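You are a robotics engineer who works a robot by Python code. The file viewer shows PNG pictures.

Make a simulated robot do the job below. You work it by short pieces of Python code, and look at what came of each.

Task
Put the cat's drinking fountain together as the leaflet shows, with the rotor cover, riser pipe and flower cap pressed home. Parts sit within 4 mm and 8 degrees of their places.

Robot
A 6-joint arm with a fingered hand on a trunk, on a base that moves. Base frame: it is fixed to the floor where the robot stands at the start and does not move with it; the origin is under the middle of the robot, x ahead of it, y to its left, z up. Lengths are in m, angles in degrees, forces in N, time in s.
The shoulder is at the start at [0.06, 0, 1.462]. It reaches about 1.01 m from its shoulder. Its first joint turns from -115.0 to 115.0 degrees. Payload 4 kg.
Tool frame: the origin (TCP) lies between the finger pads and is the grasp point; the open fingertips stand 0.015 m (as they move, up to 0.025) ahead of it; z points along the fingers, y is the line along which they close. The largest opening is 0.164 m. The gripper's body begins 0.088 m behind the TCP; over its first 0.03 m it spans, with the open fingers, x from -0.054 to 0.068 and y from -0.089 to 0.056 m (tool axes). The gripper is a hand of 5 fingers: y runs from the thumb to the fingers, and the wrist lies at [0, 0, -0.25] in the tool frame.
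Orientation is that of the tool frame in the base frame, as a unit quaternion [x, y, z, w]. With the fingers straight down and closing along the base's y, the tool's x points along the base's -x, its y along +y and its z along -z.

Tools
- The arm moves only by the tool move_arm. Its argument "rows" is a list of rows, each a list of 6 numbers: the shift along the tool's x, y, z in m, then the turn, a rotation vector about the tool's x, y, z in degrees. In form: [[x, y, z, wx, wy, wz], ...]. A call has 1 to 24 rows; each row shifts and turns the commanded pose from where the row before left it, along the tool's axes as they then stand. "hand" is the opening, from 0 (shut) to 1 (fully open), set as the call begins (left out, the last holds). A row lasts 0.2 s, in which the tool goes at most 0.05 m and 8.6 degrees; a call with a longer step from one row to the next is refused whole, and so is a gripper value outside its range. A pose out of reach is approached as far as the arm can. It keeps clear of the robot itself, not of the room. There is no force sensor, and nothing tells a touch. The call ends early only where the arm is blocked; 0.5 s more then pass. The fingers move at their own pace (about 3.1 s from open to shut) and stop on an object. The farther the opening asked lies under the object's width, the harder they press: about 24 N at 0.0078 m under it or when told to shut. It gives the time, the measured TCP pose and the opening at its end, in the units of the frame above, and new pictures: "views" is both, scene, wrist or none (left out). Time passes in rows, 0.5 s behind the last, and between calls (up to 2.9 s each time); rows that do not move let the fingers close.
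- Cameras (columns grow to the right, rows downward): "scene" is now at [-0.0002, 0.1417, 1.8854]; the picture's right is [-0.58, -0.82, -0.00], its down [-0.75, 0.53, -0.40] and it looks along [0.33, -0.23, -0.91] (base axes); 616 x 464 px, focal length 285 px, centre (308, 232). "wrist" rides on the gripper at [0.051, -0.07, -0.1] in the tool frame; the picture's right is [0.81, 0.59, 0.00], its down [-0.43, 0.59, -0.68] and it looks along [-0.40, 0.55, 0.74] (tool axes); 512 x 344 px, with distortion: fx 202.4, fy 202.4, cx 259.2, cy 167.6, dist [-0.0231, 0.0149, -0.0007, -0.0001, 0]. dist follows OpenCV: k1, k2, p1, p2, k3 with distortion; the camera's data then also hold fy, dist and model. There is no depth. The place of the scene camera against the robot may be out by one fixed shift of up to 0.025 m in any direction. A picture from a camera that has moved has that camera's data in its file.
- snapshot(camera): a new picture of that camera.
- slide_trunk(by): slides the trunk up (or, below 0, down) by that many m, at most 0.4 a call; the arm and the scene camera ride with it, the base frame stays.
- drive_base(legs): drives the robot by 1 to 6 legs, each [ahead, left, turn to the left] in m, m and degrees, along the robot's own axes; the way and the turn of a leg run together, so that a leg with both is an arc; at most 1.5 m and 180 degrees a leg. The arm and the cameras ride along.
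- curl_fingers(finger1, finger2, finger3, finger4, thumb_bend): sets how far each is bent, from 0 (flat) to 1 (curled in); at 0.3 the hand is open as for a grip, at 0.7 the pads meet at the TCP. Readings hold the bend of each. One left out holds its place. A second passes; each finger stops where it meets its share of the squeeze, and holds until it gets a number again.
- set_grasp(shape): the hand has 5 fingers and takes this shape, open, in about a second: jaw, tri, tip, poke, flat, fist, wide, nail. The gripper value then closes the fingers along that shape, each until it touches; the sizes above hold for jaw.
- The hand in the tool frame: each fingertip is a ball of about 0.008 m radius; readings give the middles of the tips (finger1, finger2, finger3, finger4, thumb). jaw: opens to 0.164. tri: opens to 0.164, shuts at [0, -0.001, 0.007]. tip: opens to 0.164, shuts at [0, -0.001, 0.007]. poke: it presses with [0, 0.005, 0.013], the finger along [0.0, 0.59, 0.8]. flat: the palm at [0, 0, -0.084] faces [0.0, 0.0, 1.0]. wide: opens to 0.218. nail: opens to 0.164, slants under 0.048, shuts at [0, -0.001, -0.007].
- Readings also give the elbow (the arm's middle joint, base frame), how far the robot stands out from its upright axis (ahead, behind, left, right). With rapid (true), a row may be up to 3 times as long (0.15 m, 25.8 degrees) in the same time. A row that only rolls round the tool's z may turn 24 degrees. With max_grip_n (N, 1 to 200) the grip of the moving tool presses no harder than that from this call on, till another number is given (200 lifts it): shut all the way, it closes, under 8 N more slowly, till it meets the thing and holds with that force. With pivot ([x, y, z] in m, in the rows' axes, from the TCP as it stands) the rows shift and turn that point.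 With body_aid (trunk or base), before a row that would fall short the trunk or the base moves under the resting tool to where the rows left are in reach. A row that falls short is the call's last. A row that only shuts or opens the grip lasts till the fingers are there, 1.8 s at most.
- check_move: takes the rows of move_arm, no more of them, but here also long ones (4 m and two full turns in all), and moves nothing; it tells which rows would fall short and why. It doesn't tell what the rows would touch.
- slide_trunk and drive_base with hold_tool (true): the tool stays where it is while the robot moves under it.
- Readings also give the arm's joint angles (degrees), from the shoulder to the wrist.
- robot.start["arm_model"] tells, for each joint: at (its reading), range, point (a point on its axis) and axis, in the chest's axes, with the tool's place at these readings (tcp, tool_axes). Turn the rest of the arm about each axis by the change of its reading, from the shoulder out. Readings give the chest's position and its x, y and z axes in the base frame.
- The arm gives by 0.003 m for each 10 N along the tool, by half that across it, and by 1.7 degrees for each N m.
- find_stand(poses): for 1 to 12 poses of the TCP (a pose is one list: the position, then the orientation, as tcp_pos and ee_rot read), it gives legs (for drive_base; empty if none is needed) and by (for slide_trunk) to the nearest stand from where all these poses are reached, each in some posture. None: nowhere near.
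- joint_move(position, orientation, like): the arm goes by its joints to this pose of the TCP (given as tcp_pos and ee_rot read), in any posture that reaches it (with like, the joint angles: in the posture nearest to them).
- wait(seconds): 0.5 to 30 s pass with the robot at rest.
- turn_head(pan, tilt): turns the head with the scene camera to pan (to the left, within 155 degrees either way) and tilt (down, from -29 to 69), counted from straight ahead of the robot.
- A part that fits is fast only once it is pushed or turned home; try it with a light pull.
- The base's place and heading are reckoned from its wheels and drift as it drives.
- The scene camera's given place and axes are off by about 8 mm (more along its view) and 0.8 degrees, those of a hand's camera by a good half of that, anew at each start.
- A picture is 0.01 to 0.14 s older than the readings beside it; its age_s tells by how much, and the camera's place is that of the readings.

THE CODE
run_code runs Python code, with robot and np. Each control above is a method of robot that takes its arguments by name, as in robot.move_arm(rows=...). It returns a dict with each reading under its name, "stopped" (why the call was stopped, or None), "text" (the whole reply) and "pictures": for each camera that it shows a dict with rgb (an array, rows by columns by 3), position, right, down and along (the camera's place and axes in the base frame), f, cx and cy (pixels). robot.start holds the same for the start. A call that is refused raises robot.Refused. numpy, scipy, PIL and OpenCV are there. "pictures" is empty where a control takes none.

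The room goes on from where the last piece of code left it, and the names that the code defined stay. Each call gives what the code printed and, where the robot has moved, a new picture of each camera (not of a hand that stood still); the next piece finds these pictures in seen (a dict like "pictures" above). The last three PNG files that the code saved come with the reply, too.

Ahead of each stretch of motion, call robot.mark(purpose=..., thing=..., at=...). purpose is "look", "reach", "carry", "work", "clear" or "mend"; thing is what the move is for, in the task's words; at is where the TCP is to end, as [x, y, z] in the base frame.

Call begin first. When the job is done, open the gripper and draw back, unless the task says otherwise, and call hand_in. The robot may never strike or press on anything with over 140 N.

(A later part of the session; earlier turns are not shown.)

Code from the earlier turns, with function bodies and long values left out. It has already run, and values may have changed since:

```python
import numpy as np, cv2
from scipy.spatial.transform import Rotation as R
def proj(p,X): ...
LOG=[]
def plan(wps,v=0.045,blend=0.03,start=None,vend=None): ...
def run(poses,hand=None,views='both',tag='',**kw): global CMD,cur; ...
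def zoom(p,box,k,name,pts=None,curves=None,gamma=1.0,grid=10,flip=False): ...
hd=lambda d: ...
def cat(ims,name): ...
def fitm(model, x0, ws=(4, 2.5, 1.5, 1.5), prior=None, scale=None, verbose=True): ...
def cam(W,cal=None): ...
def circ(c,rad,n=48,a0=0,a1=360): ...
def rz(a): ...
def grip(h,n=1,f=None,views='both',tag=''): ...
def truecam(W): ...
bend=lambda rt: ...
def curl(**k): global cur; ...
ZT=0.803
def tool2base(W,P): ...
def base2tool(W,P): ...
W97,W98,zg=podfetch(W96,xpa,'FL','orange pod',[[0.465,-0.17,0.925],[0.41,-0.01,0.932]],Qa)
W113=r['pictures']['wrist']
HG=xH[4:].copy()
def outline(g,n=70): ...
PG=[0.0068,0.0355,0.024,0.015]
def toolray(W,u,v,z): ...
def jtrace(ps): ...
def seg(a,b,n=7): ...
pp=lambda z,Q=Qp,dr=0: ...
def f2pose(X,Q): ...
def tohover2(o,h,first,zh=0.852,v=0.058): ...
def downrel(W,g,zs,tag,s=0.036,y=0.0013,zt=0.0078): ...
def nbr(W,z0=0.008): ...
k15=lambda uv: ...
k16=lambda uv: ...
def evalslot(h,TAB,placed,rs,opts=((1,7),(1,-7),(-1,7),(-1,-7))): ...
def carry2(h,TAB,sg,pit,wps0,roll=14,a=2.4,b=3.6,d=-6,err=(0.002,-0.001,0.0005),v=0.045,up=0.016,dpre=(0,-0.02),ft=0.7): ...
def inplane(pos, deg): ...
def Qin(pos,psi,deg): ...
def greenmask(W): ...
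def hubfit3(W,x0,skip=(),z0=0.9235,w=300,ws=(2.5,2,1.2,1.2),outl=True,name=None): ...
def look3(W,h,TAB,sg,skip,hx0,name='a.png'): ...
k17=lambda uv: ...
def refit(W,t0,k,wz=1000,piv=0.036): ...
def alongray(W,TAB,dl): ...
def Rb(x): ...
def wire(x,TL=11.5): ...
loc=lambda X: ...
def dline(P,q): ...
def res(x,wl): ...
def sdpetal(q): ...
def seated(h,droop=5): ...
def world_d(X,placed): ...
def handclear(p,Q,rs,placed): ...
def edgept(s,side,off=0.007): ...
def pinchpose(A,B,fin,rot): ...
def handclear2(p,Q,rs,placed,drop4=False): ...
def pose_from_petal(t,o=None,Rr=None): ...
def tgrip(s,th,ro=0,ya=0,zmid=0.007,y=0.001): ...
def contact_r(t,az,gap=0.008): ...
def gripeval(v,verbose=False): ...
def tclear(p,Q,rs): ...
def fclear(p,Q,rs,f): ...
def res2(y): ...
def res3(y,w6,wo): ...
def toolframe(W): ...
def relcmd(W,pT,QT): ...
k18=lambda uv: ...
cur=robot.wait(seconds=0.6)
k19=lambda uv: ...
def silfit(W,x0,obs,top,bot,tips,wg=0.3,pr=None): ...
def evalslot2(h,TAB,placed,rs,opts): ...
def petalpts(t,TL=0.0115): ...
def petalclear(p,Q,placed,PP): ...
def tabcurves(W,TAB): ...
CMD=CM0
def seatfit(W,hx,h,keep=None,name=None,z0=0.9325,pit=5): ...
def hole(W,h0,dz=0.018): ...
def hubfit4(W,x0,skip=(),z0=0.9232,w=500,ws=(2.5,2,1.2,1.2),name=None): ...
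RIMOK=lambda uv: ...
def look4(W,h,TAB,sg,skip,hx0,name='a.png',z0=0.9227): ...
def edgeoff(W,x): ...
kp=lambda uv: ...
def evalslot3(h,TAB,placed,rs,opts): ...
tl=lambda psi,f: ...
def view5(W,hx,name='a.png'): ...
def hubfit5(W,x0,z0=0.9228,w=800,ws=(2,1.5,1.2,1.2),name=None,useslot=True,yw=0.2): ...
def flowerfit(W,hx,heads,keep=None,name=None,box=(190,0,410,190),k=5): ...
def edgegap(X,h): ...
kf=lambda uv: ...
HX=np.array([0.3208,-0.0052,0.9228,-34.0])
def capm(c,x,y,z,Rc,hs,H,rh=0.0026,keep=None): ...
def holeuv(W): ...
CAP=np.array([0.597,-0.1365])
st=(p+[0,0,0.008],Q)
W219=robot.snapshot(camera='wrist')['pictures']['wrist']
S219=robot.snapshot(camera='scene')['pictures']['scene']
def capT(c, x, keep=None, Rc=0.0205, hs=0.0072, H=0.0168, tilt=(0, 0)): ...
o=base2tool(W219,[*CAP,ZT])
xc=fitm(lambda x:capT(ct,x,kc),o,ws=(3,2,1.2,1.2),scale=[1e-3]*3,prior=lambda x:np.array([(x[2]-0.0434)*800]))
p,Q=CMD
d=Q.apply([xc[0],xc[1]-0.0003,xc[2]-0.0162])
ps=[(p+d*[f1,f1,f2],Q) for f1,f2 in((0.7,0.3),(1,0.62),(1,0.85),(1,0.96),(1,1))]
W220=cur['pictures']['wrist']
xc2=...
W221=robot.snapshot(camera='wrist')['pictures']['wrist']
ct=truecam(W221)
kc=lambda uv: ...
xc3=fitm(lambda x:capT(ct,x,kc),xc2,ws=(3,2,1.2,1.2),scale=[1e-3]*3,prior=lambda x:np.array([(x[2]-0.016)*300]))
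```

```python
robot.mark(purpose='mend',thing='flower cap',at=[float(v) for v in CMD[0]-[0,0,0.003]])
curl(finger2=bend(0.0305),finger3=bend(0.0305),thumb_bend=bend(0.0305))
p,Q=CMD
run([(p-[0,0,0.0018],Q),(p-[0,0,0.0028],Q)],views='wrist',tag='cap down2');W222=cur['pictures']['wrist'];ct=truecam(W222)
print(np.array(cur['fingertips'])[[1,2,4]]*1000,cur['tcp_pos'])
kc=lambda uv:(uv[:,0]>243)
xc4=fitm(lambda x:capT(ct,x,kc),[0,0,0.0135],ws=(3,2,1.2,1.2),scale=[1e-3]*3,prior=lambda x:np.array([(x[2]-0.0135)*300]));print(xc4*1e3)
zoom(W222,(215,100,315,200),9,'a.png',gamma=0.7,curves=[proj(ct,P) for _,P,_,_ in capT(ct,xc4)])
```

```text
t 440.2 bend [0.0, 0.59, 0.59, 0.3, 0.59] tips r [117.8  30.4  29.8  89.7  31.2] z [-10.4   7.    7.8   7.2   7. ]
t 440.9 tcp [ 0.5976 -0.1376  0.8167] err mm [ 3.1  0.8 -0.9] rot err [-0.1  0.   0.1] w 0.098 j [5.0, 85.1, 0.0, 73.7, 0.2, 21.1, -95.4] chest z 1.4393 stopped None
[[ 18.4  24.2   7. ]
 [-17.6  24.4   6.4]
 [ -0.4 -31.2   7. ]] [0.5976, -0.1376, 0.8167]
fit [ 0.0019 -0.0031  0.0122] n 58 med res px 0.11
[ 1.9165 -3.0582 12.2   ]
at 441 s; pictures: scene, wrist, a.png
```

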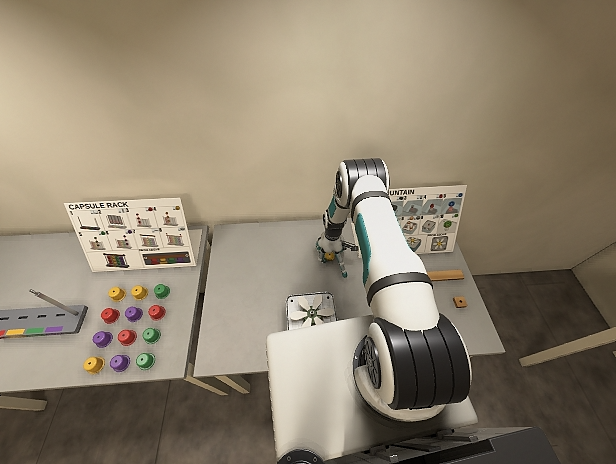

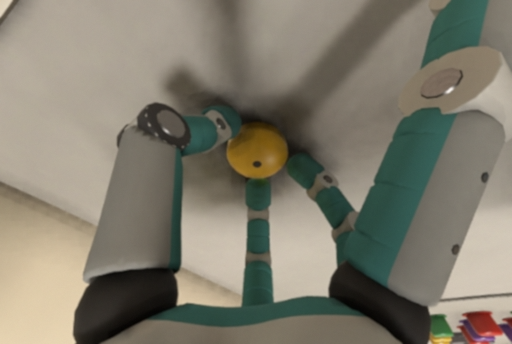

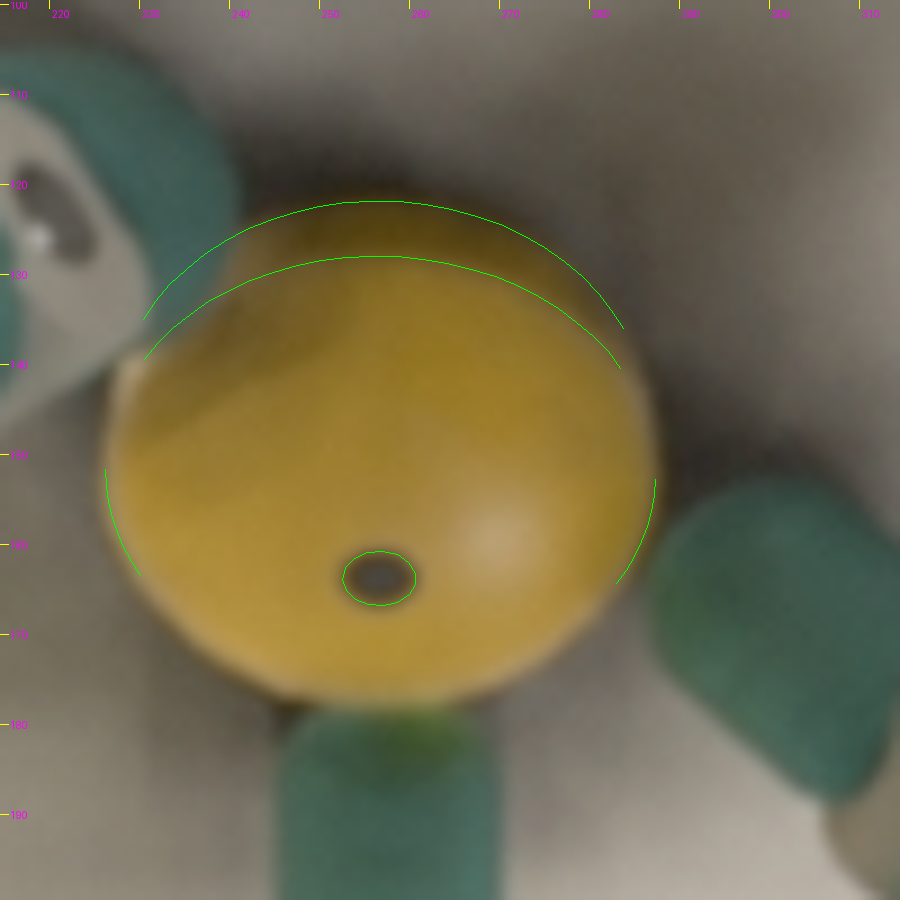

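```python
robot.mark(purpose='reach',thing='flower cap',at=[float(v) for v in CMD[0]])
curl(finger2=bend(0.0215),finger3=bend(0.0215),thumb_bend=bend(0.0215))
W223=robot.snapshot(camera='wrist')['pictures']['wrist'];ct=truecam(W223)
print(np.array(cur['fingertips'])[[1,2,4]]*1000,cur['tcp_pos'])
kc=lambda uv:(uv[:,0]>248)&(uv[:,1]<152)
xc5=fitm(lambda x:capT(ct,x,kc),xc4,ws=(3,2,1.2,1.2),scale=[1e-3]*3,prior=lambda x:np.array([(x[2]-0.0135)*300]));print(xc5*1e3)
zoom(W223,(215,100,315,200),9,'a.png',gamma=0.7,curves=[proj(ct,P) for _,P,_,_ in capT(ct,xc5)])
```

```text
t 442.1 bend [0.0, 0.59, 0.6, 0.3, 0.63] tips r [117.8  29.3  27.9  89.7  22.9] z [-10.4   9.3   9.4   7.2   6.9]
[[ 16.6  24.2   9.3]
 [-15.7  23.1   9.4]
 [ -0.3 -22.9   6.9]] [0.5982, -0.1384, 0.819]
fit [ 0.0029 -0.0073  0.008 ] n 32 med res px 0.35
[ 2.9434 -7.252   7.9507]
at 442 s; pictures: scene, wrist, a.png
```

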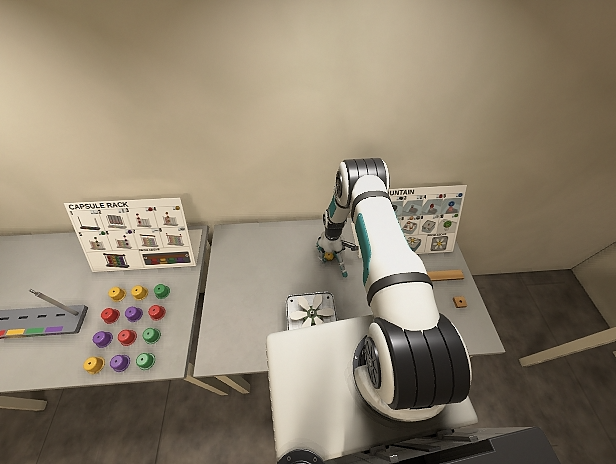

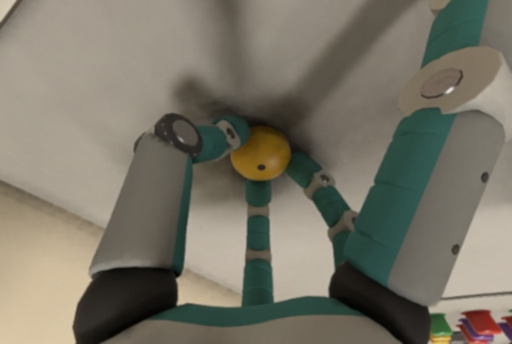

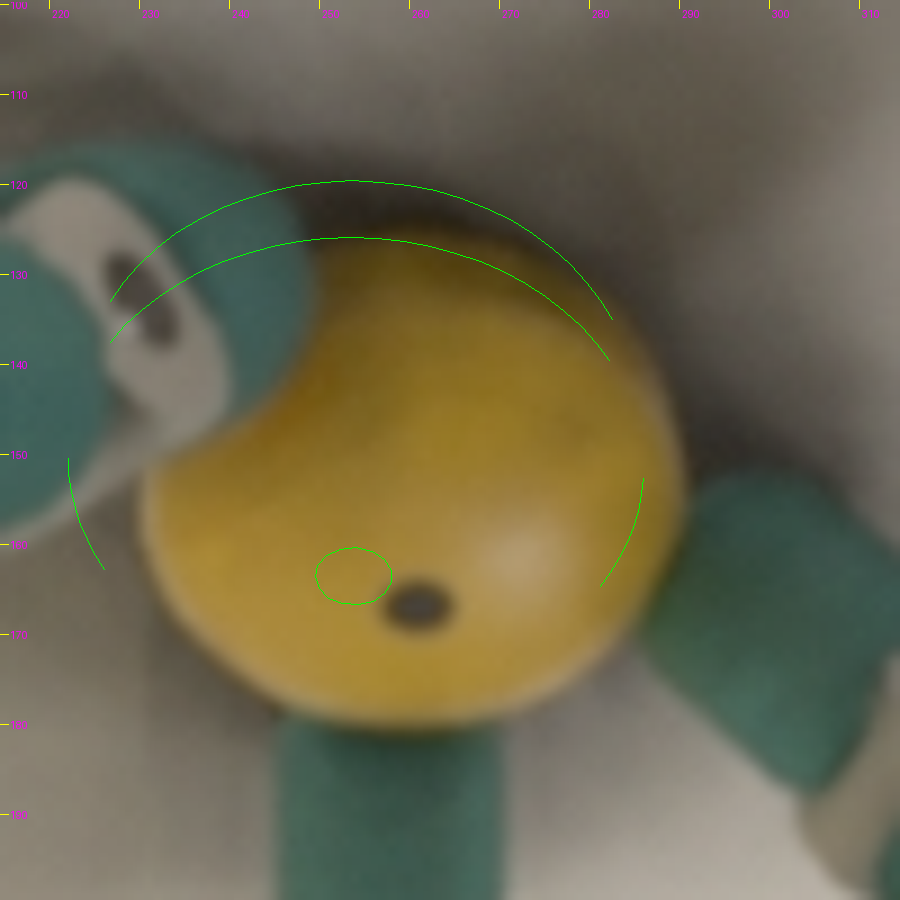

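```python
xc5=fitm(lambda x:capT(ct,x,kc),[0.0008,0.003,0.0155],ws=(2,1.2,1.2),scale=[1e-3]*3,prior=lambda x:np.array([(x[2]-0.0155)*300]));print(xc5*1e3)
p,Q=CMD
ps=[(p+[0,0,0.005],Q),(p+[-0.001,0,0.014],Q),(p+[-0.005,0.002,0.027],Q),(p+[-0.012,0.006,0.04],Q)]
robot.mark(purpose='carry',thing='flower cap',at=[0.321,-0.005,0.95])
run(ps,views='wrist',tag='cap lift');W224=cur['pictures']['wrist'];ct=truecam(W224)
print(np.array(cur['fingertips'])[[1,2,4]]*1000,cur['tcp_pos'])
cat([zoom(W,(220,110,305,190),9,None,gamma=0.7) for W in (W223,W224)],'a.png')
```

```text
fit [0.0019 0.0016 0.0134] n 50 med res px 0.15
[ 1.92    1.5866 13.382 ]
t 443.3 tcp [ 0.585  -0.1315  0.8564] err mm [ 2.5  0.9 -1.2] rot err [-0.1  0.   0.1] w 0.0988 j [4.5, 77.7, 0.0, 82.9, 0.2, 19.2, -94.8] chest z 1.4392 stopped None
[[ 11.5  15.5   4.9]
 [-11.   13.9   4.7]
 [ -0.1 -24.7   8.2]] [0.585, -0.1315, 0.8564]
at 443 s; pictures: scene, wrist, a.png
```

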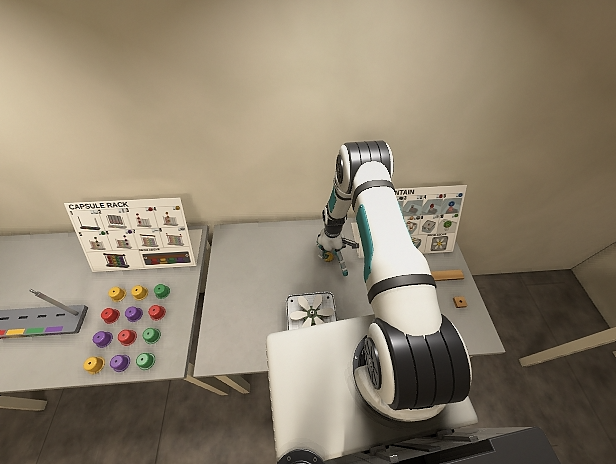

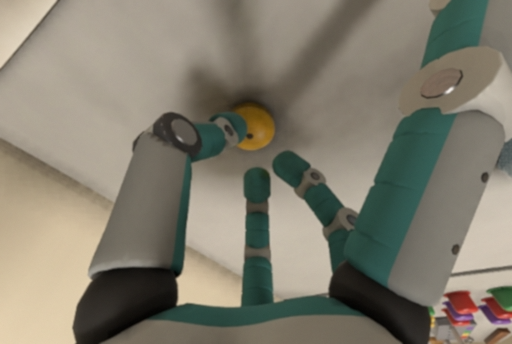

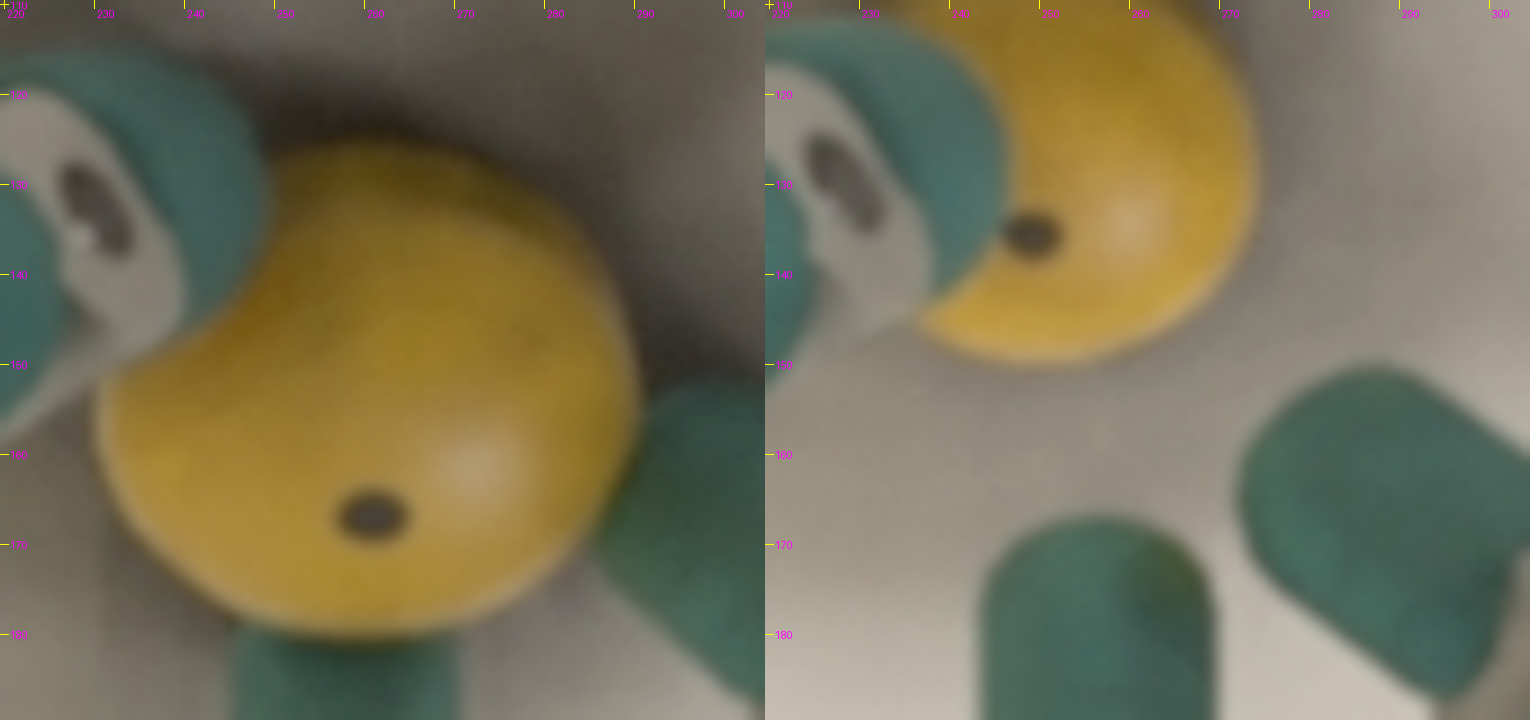

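```python
W225=robot.snapshot(camera='wrist')['pictures']['wrist'];ct=truecam(W225)
cat([zoom(W,(205,85,305,185),8,None,gamma=0.7) for W in (W224,W225)],'a.png')
W=globals()['W97'];cat([zoom(W97,(402,160,468,212),12,None),zoom(W113,(197,240,239,272),19,None)],'b.png')
```

```text
at 443 s; pictures: a.png, b.png
```

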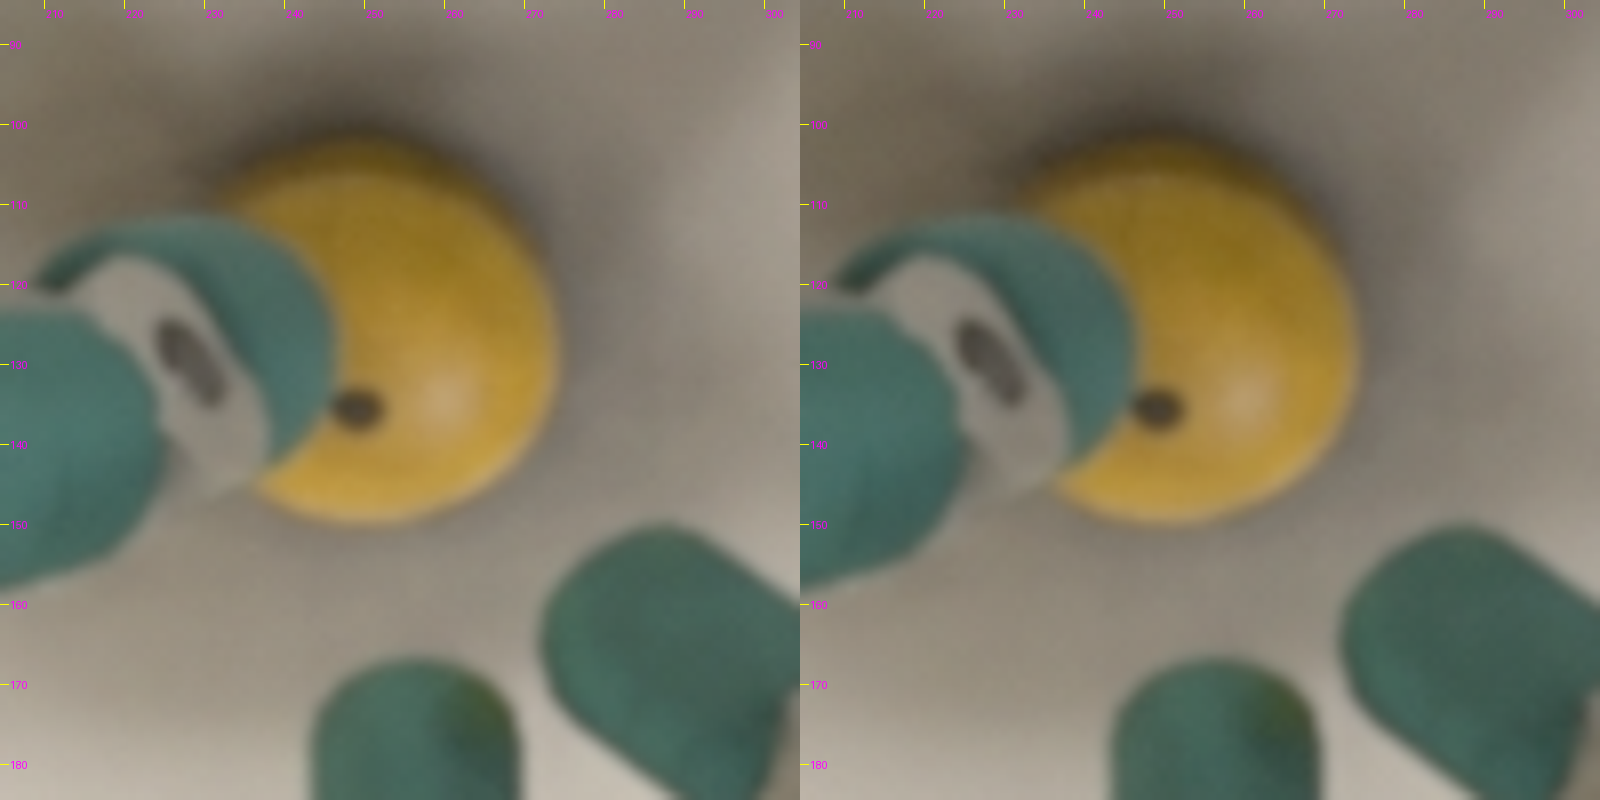

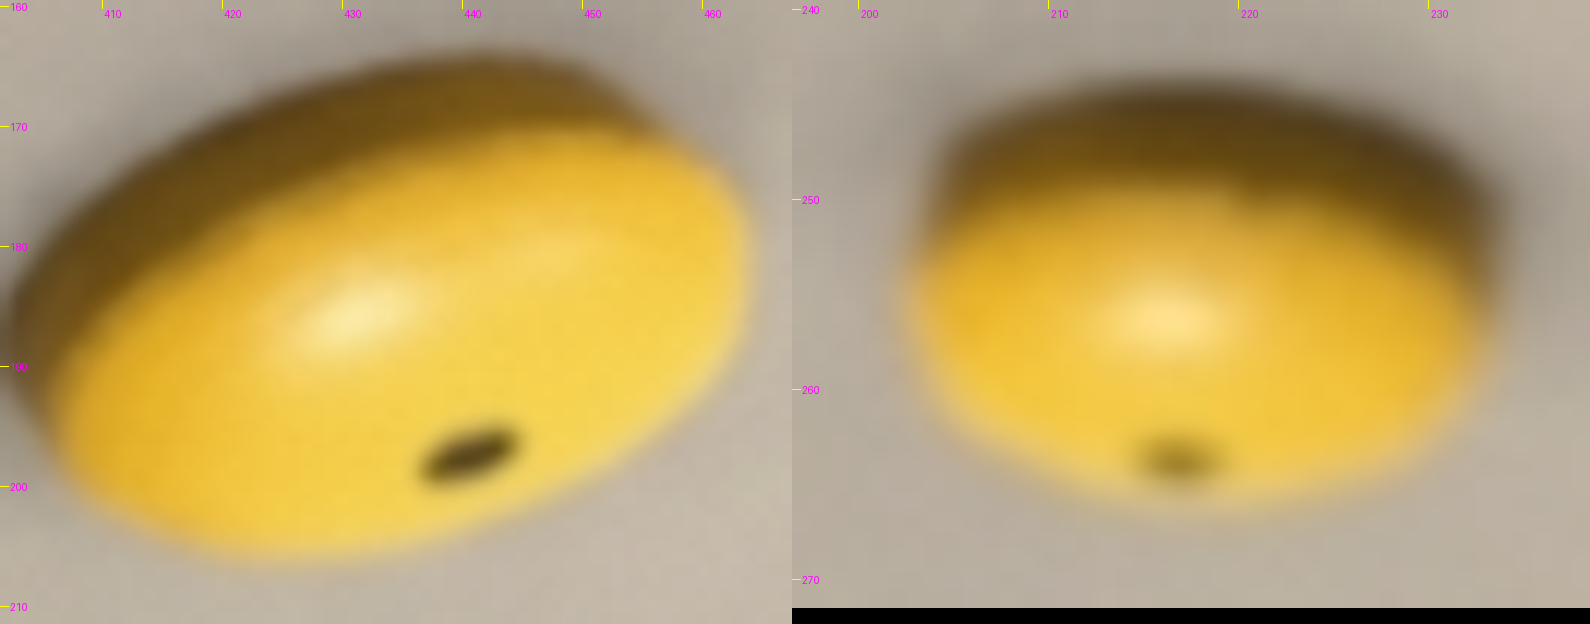

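```python
for t,c in LOG:
    if t.startswith(('grip','lift ring','lift podB','pod over','hub over','hub down','corr','red grip','red over','lid over')):
        f=np.array(c['fingertips']);print(t,c['shape'],round(c['tcp_pos'][2],4),'r',np.round(np.linalg.norm(f[:,:2],axis=1)*1e3,1),'z',np.round(f[:,2]*1e3,1))
kc=lambda uv:(uv[:,0]>250)
o=np.array([-0.008,-0.002,0.054])
xc=fitm(lambda x:capT(ct,x,kc,Rc=0.0208),toolray(W225,249.3,135.6,0.037)+[0,0,0.0168],ws=(2,1.2,1.2),scale=[1e-3]*3,prior=lambda x:np.array([(x[2]-0.0538)*1500]));print(xc*1e3,tool2base(W225,xc))
zoom(W225,(205,85,305,185),8,'a.png',gamma=0.7,curves=[proj(ct,P) for _,P,_,_ in capT(ct,xc,Rc=0.0208)])
```

```text
red grip tri 0.829 r [ 99.6  15.1  13.1 101.4  12.3] z [2.2 6.8 6.4 1.6 6. ]
red over tri 0.8973 r [93.7 15.1 13.1 93.6 12.3] z [5.2 6.8 6.4 4.8 6. ]
corr tri 0.818 r [118.1  31.3  31.6 117.7  29.9] z [-10.8   5.5   7.3  -9.7   6.6]
grip ring tri 0.818 r [111.   21.8  20.7 107.9  18.8] z [-4.3  6.1  6.2 -2.1  6.6]
lift ring tri 0.8565 r [104.2  21.8  20.7  99.8  20.3] z [-0.4  6.1  6.2  4.   5.6]
grip pipe tri 0.9114 r [104.1  12.9  11.  104.8  12.6] z [0.5 5.6 5.5 0.2 6.3]
grip tray jaw 0.823 r [17.6 18.2 18.  18.2 17.3] z [6.4 6.7 6.2 6.5 6.3]
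grip podB jaw 0.8229 r [27.  27.7 28.1 27.7 27.3] z [5.6 5.2 6.3 5.7 5.7]
lift podB jaw 0.8528 r [27.  27.  28.1 27.7 27.3] z [5.6 6.  6.3 5.7 5.7]
grip pod jaw 0.8218 r [27.3 26.8 26.7 26.  28.6] z [6.  6.5 6.1 5.9 6.2]
pod over ring jaw 0.9089 r [27.3 26.8 26.3 26.  28.6] z [6.  6.5 5.6 5.9 6.2]
grip pod jaw 0.8211 r [27.1 27.8 27.3 26.5 27.1] z [5.1 5.7 5.6 5.5 7.4]
pod over ring jaw 0.9096 r [26.3 27.8 27.3 27.  26.6] z [5.9 5.7 5.6 5.4 6.2]
grip pod jaw 0.822 r [26.3 27.6 27.4 27.6 26.4] z [4.3 6.2 5.1 6.1 6.5]
pod over ring jaw 0.9088 r [25.2 27.6 27.4 27.6 25.9] z [4.3 6.2 5.1 6.1 6.5]
grip lid jaw 0.8272 r [21.1 20.5 19.3 19.9 19.5] z [5.9 6.2 6.6 6.2 6.6]
lid over pipe jaw 0.9732 r [21.1 21.1 18.7 20.  20.1] z [5.9 5.8 5.4 5.  4.8]
hub down jaw 0.8191 r [42.7 42.3 41.5 42.2 41.4] z [7.2 6.3 6.8 6.5 7.7]
grip hub jaw 0.8187 r [34.6 35.3 36.3 36.5 34.5] z [6.4 7.1 6.6 6.1 7.1]
hub over pipe jaw 0.9688 r [33.3 34.7 35.8 36.5 34.4] z [5.3 6.6 6.  5.9 7. ]
fit [-0.0073 -0.0015  0.0538] n 51 med res px 0.08
[-7.2674 -1.5114 53.834 ] [ 0.5911 -0.1331  0.8043]
at 443 s; pictures: a.png
```

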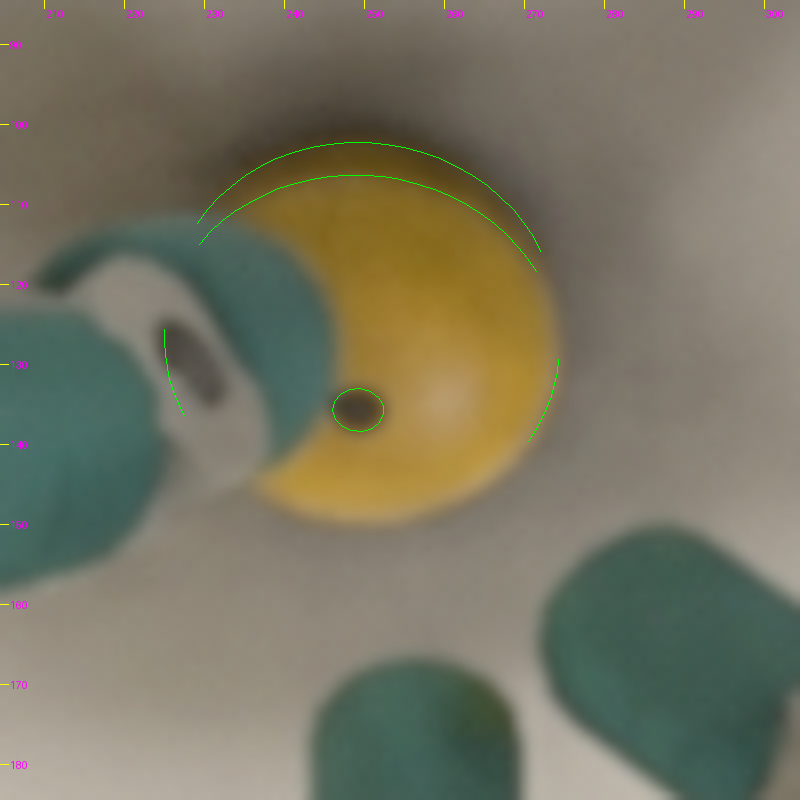

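```python
p,Q=CMD;d=Q.apply([xc[0],xc[1],0]);zt=0.8176
tg=np.r_[p[:2]+d[:2],zt]
ps=[(np.r_[p[:2]+d[:2]*f1,p[2]+(zt-p[2])*f2],Q) for f1,f2 in((0.2,0.05),(0.45,0.13),(0.7,0.24),(0.9,0.37),(1,0.5),(1,0.63),(1,0.75),(1,0.86),(1,0.94),(1,0.98),(1,1))]
robot.mark(purpose='mend',thing='flower cap',at=[float(v) for v in tg])
run(ps,hand=0.32,views='wrist',tag='cap down3',max_grip_n=9);W226=cur['pictures']['wrist'];ct=truecam(W226)
f=np.array(cur['fingertips']);print(cur['shape'],cur['bend'],np.round(np.linalg.norm(f[:,:2],axis=1)*1e3,1),np.round(f[:,2]*1e3,1))
zoom(W226,(215,100,315,200),9,'a.png',gamma=0.7,curves=[proj(ct,P) for _,P,_,_ in capT(ct,[0,0,0.0143],Rc=0.0208)])
```

```text
t 446.0 tcp [ 0.5926 -0.1339  0.8185] err mm [2.9 0.  0.9] rot err [-0.1  0.   0.1] w 0.0524 j [4.6, 84.5, 0.0, 75.1, 0.2, 20.3, -95.0] chest z 1.4393 stopped None
jaw [0.57, 0.57, 0.57, 0.57, 0.58] [34.3 34.2 34.4 34.3 33.7] [7.2 6.3 6.9 5.8 6.9]
at 446 s; pictures: scene, wrist, a.png
```

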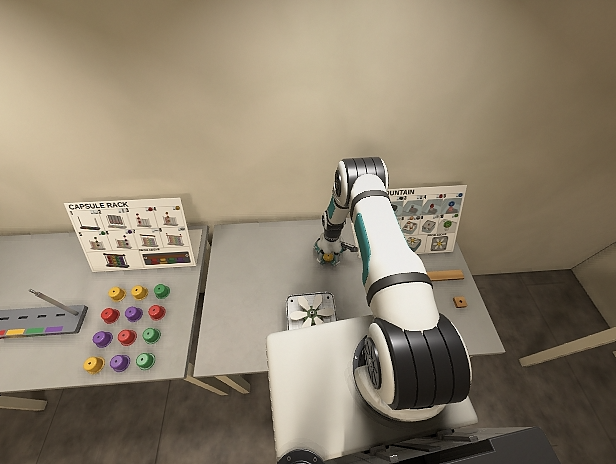

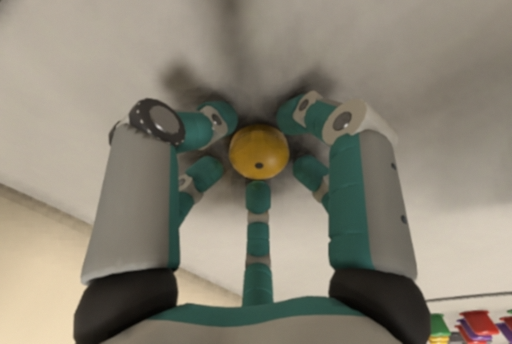

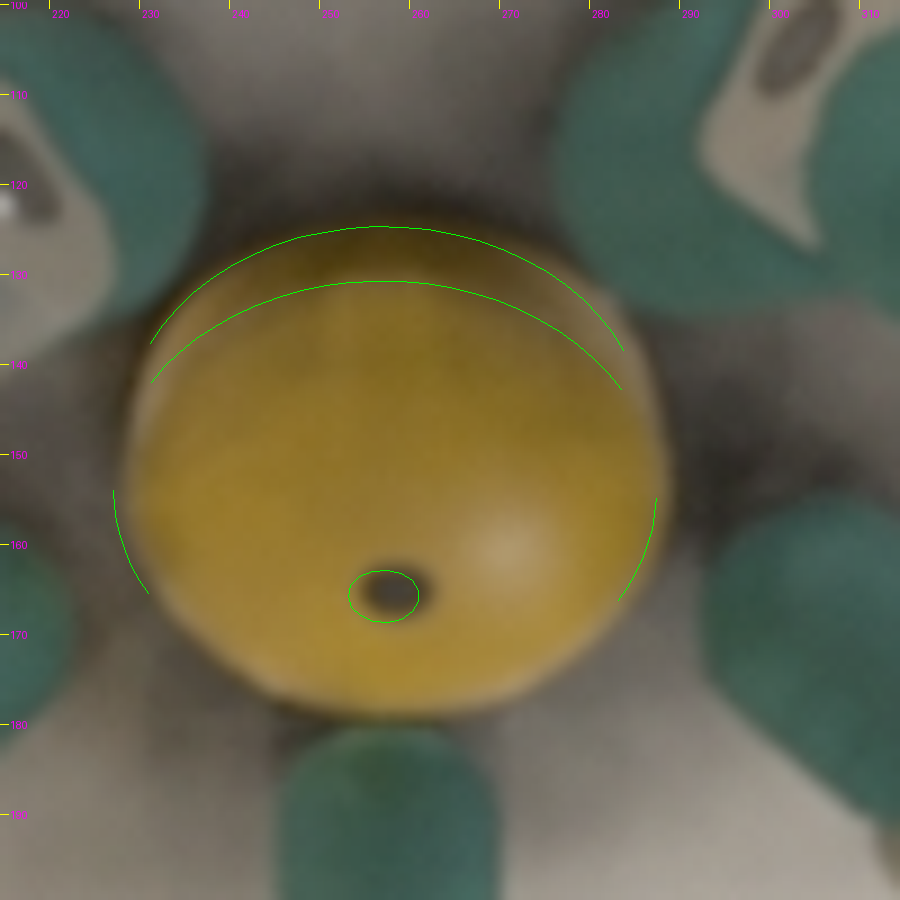

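```python
print(fitm(lambda x:capT(ct,x,lambda uv:(uv[:,0]>238)&~((uv[:,0]>276)&(uv[:,1]<138))),[0.001,0,0.0143],ws=(2,1.2,1.2),scale=[1e-3]*3,prior=lambda x:np.array([(x[2]-0.0143)*300]))*1e3)
p,Q=CMD;robot.mark(purpose='reach',thing='flower cap',at=[float(v) for v in p-[0,0,0.0022]])
run([(p+[-0.0005,0,-0.0022],Q)],views='none',tag='cap on table')
grip(0.13,n=3,f=9,views='wrist',tag='grip cap');W227=cur['pictures']['wrist'];ct=truecam(W227)
kc=lambda uv:((uv[:,0]>247)&(uv[:,0]<268))|(uv[:,1]>150)
xc5=fitm(lambda x:capT(ct,x,kc),[0,0,0.0135],ws=(2,1.2,1.2),scale=[1e-3]*3,prior=lambda x:np.array([(x[2]-0.0135)*300]));print(xc5*1e3)
zoom(W227,(215,100,315,200),9,'a.png',gamma=0.7,curves=[proj(ct,P) for _,P,_,_ in capT(ct,xc5)])
```

```text
fit [ 0.0016 -0.0006  0.0132] n 54 med res px 0.07
[ 1.5952 -0.5887 13.2125]
t 446.7 tcp [ 0.5925 -0.1336  0.8167] err mm [3.3 0.3 1.3] rot err [-0.1  0.   0.1] w 0.0534 j [4.6, 84.9, 0.0, 74.7, 0.2, 20.3, -94.9] chest z 1.4393 stopped None
t 448.0 tcp [ 0.5936 -0.134   0.8147] err mm [ 4.4 -0.1 -0.7] rot err [0.  0.  0.1] w 0.0393 j [4.6, 85.0, 0.0, 74.7, 0.3, 20.2, -95.1] chest z 1.4392 stopped None
bend [0.61, 0.61, 0.61, 0.61, 0.61] tips r [26.  25.1 26.4 26.4 25.9] z [6.1 6.3 5.9 5.5 5.9]
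fit [ 0.0008 -0.0009  0.0115] n 47 med res px 0.12
[ 0.8064 -0.9478 11.5389]
at 448 s; pictures: scene, wrist, a.png
```

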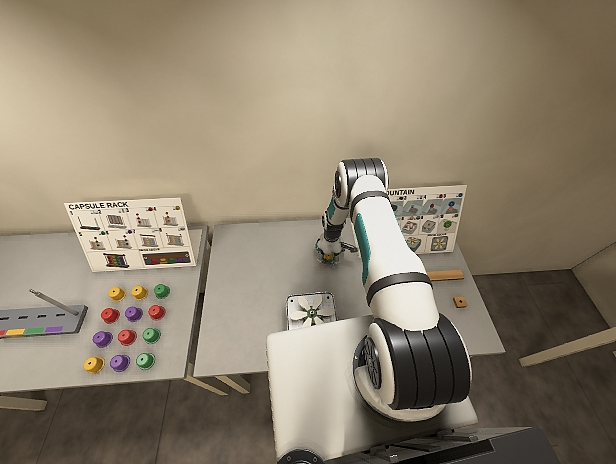

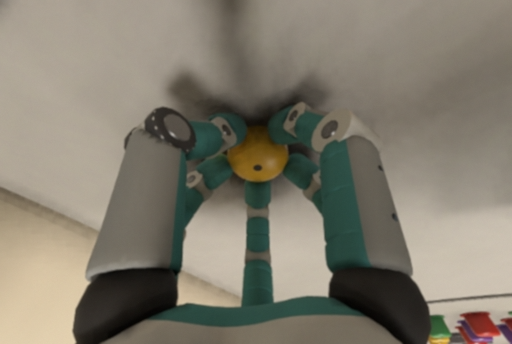

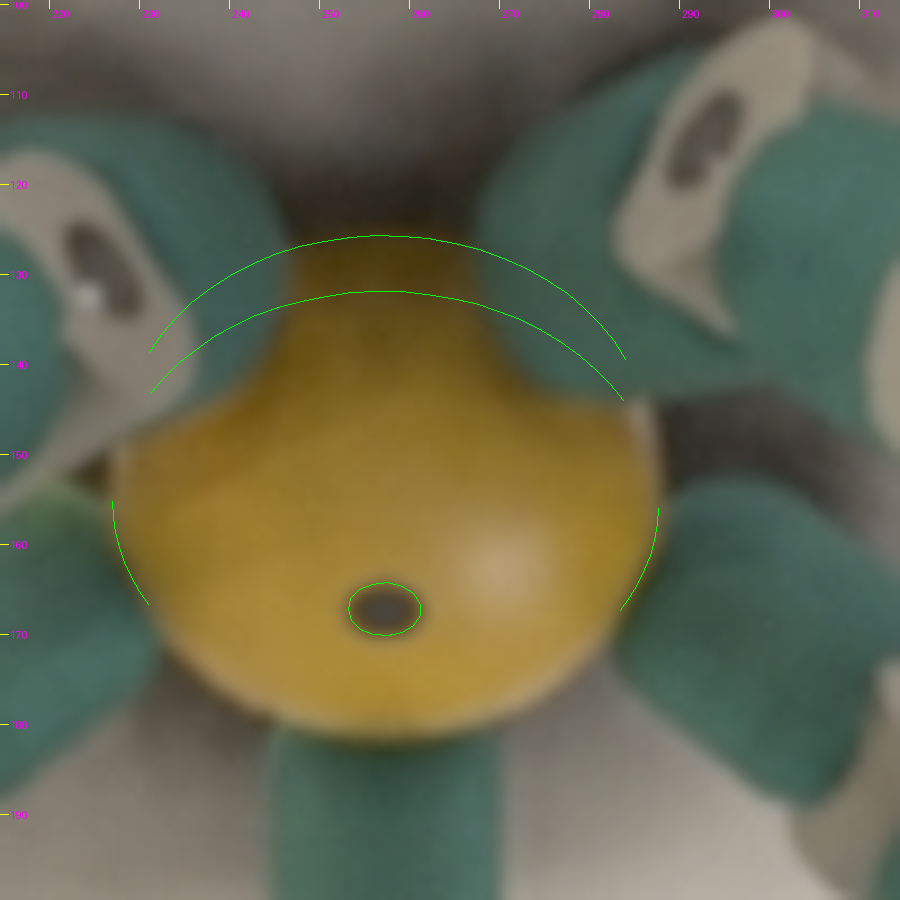

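```python
p,Q=CMD
ps=[(p+[0,0,0.005],Q),(p+[-0.001,0,0.014],Q),(p+[-0.005,0.002,0.025],Q),(p+[-0.012,0.006,0.035],Q)]
robot.mark(purpose='carry',thing='flower cap',at=[0.321,-0.005,0.95])
run(ps,views='wrist',tag='cap lift2');W228=cur['pictures']['wrist'];ct=truecam(W228)
f=np.array(cur['fingertips']);print(np.round(np.linalg.norm(f[:,:2],axis=1)*1e3,1),np.round(f[:,2]*1e3,1))
xc6=fitm(lambda x:capT(ct,x,kc),xc5,ws=(2,1.2,1.2),scale=[1e-3]*3,prior=lambda x:np.array([(x[2]-0.0135)*300]));print(xc6*1e3)
cat([zoom(W,(220,110,305,190),9,None,gamma=0.7,curves=[proj(ct,P) for _,P,_,_ in capT(ct,xc5)]) for W in (W227,W228)],'a.png')
```

```text
t 449.3 tcp [ 0.5809 -0.1272  0.8512] err mm [3.7 0.7 0.8] rot err [-0.1  0.   0.1] w 0.0393 j [4.1, 78.4, 0.0, 83.0, 0.2, 18.5, -94.4] chest z 1.4393 stopped None
[26.  25.1 26.4 26.4 25.9] [6.1 6.3 5.9 5.5 5.9]
fit [ 0.0007 -0.0008  0.0116] n 49 med res px 0.08
[ 0.7442 -0.7788 11.6424]
at 449 s; pictures: scene, wrist, a.png
```

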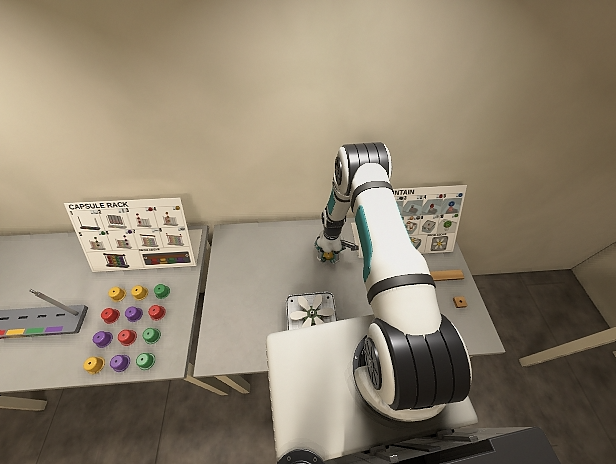

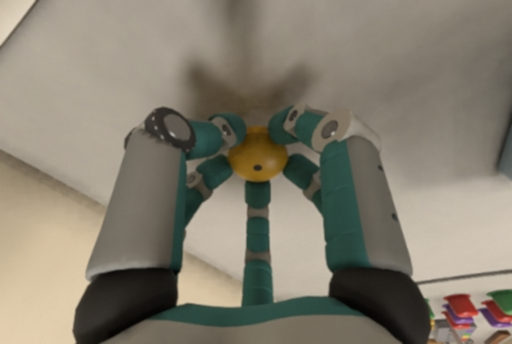

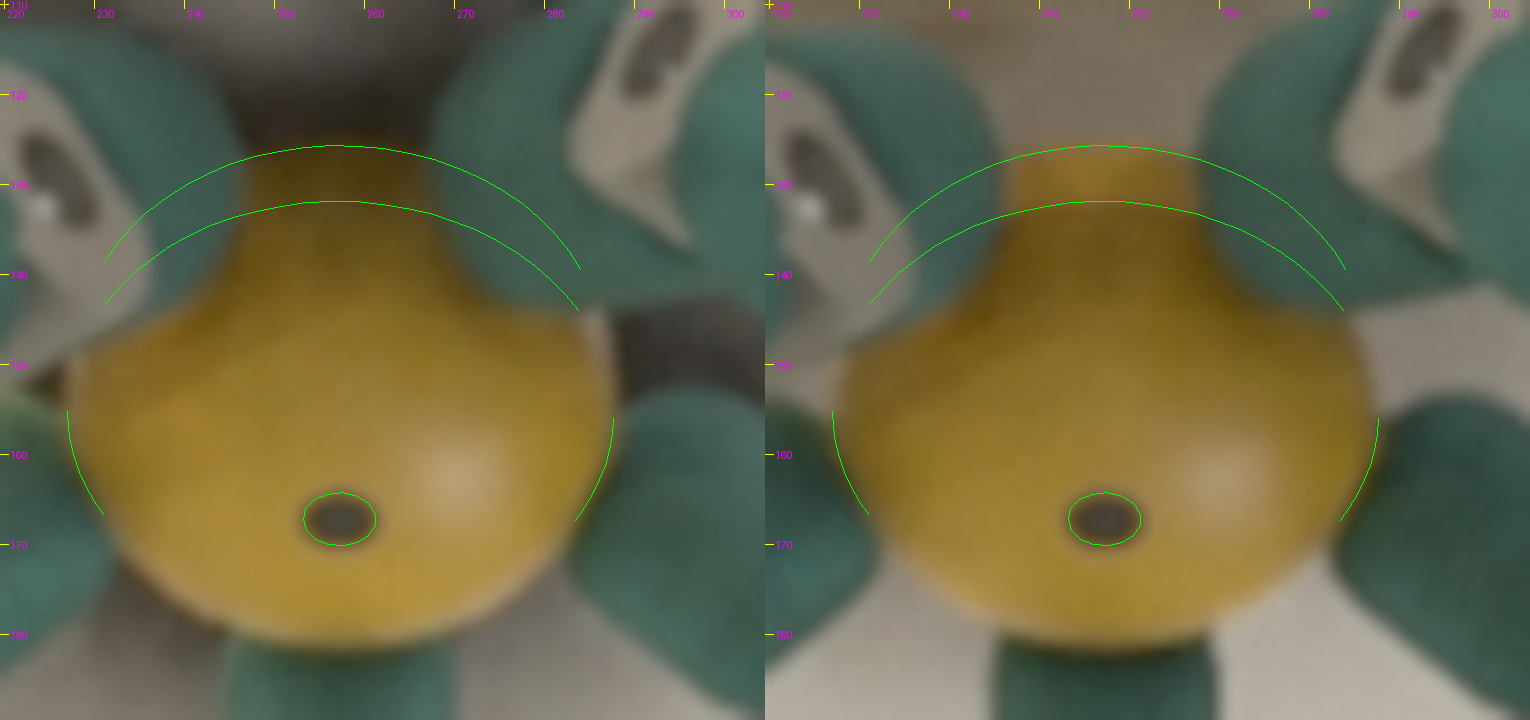

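```python
p,Q=CMD
tg=np.array([0.3208-0.0027,-0.0052,0.988])
wps=[(np.array([0.53,-0.105,0.91]),Q),(np.array([0.42,-0.05,0.985]),Q),(tg+[0.02,-0.008,0.004],Q),(tg,Q)]
ps=plan(wps,v=0.048,blend=0.02,vend=0.008);print(len(ps),jtrace(ps))
robot.mark(purpose='carry',thing='flower cap',at=[0.3208,-0.0052,0.946])
run(ps,views='wrist',tag='cap over pipe');W229=cur['pictures']['wrist'];ct=truecam(W229)
f=np.array(cur['fingertips']);print(np.round(np.linalg.norm(f[:,:2],axis=1)*1e3,1),np.round(f[:,2]*1e3,1))
xc7=fitm(lambda x:capT(ct,x,kc),xc5,ws=(2,1.2,1.2),scale=[1e-3]*3,prior=lambda x:np.array([(x[2]-0.0135)*300]));print(xc7*1e3)
c=cam(W229)
zoom(W229,(205,60,310,190),8,'a.png',gamma=0.8,curves=[proj(ct,P) for _,P,_,_ in capT(ct,xc5)]+[proj(c,circ([HX[0],HX[1],0.941],0.0036)),proj(c,circ(HX[:3],0.0295))])
```

```text
10 [[89, 0, 16, -94], [99, 0, 13, -92], [108, 0, 10, -90], [116, 0, 7, -88], [124, 0, 4, -85], [131, 9, 0, -90], [136, -1, -4, -76], [138, 0, -6, -74], [139, 0, -8, -72], [140, 0, -9, -71]]
t 451.5 tcp [ 0.3196 -0.0066  0.9884] err mm [ 1.5 -1.4  0.4] rot err [-0.1  0.   0. ] w 0.0394 j [-17.9, 48.6, 0.0, 139.6, -0.1, -8.2, -72.2] chest z 1.4399 stopped None
[25.9 26.  25.7 26.4 25.9] [5.9 5.  6.1 5.5 5.9]
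fit [ 0.0012 -0.0015  0.0111] n 49 med res px 0.07
[ 1.1762 -1.4798 11.1153]
at 452 s; pictures: scene, wrist, a.png
```

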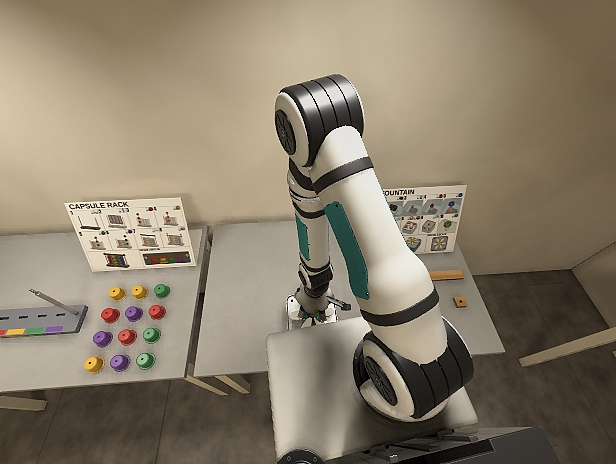

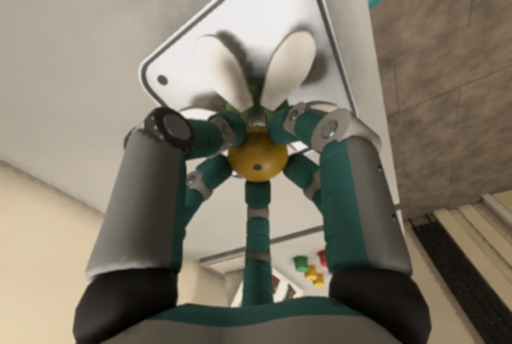

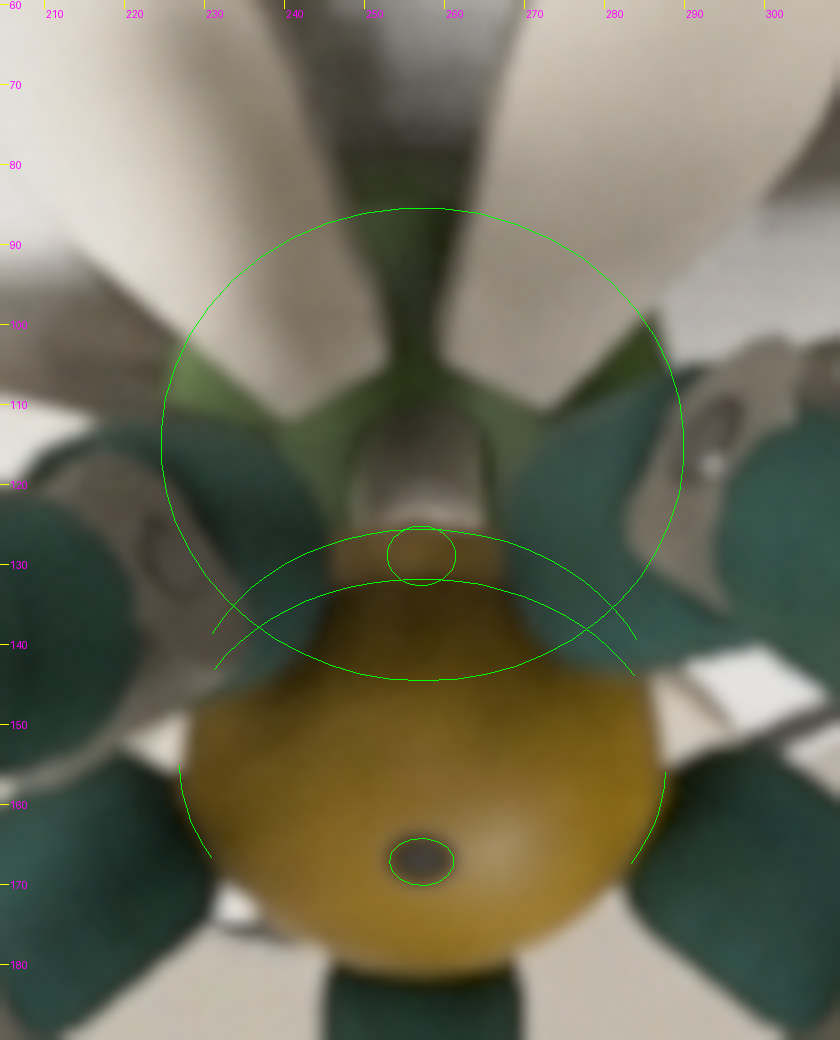

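```python
def nearpetals(W,h0,heads=(-94,-154),keep=None):
    c=cam(W);L=outline(PG);w0=PG[0]*1000
    def m(x):
        out=[]
        for i,h in enumerate(heads):
            Rr=rz(h+x[3+i])*R.from_euler('y',5,degrees=True);o=np.array(x[:3])+rz(h+x[5]).apply([0.0152,0,0.0085])
            out+=[(c,o+Rr.apply(q),None,keep) for q in L]+[(c,o+Rr.apply(seg((0,-w0,0),(0,w0,0))),None,keep)]
        return out
    x=fitm(m,[*h0[:3],0,0,0],ws=(3,2,1.2,1.2),scale=[1e-3]*3+[1]*3,prior=lambda x:np.array([(x[2]-h0[2])*1500,0.3*x[5]]),verbose=False)
    return x,[proj(c,P) for _,P,_,_ in m(x)]
def hubnear(W,h0,Rp=0.0072,vmax=122):
    c=cam(W);a=cv2.GaussianBlur(W['rgb'].astype(np.float32),(0,0),0.6);G2=(a[...,2]/(a[...,1]+1)<0.78)&(a[...,1]>a[...,0]*1.06)&(a[...,2]<a[...,0]*1.0)
    at=lambda M,uv:M[np.clip(np.round(uv[:,1]).astype(int),0,343),np.clip(np.round(uv[:,0]).astype(int),0,511)]
    def m(x):
        h=hd(c['position']-[x[0],x[1],0]);o=np.array([x[0],x[1],h0[2]]);out=[]
        for g_,dz in((-124,-HG[1]),(-184,0),(-64,0)):
            out.append((c,circ(o+[0,0,dz],HG[0],7,g_-7,g_+7),None,None))
        for s in(-90,90): out.append((c,np.array([o+rz(h+s*0.95).apply([Rp,0,z]) for z in np.linspace(0.003,0.014,6)]),None,lambda uv:uv[:,1]<vmax))
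        return out
    x=fitm(m,h0[:2],ws=(2,1.5,1.2),scale=[1e-3]*2,verbose=False)
    return x,[proj(c,P) for _,P,_,_ in m(x)]
xp,cv1=nearpetals(W229,HX,keep=lambda uv:uv[:,1]<112);xh,cv2_=hubnear(W229,HX);print(xp,xh)
for X in (xp[:2],xh): print('pipe top in tool',base2tool(W229,[*X,0.941])*1e3)
zoom(W229,(190,25,325,135),9,'a.png',gamma=0.7,curves=cv1+cv2_)
```

```text
[ 0.3206 -0.006   0.922   2.11   -1.1639 -1.0321] [ 0.3201 -0.0064]
pipe top in tool [-1.3957  0.6372 45.5979]
pipe top in tool [-0.8889  0.1642 45.599 ]
at 452 s; pictures: a.png
```

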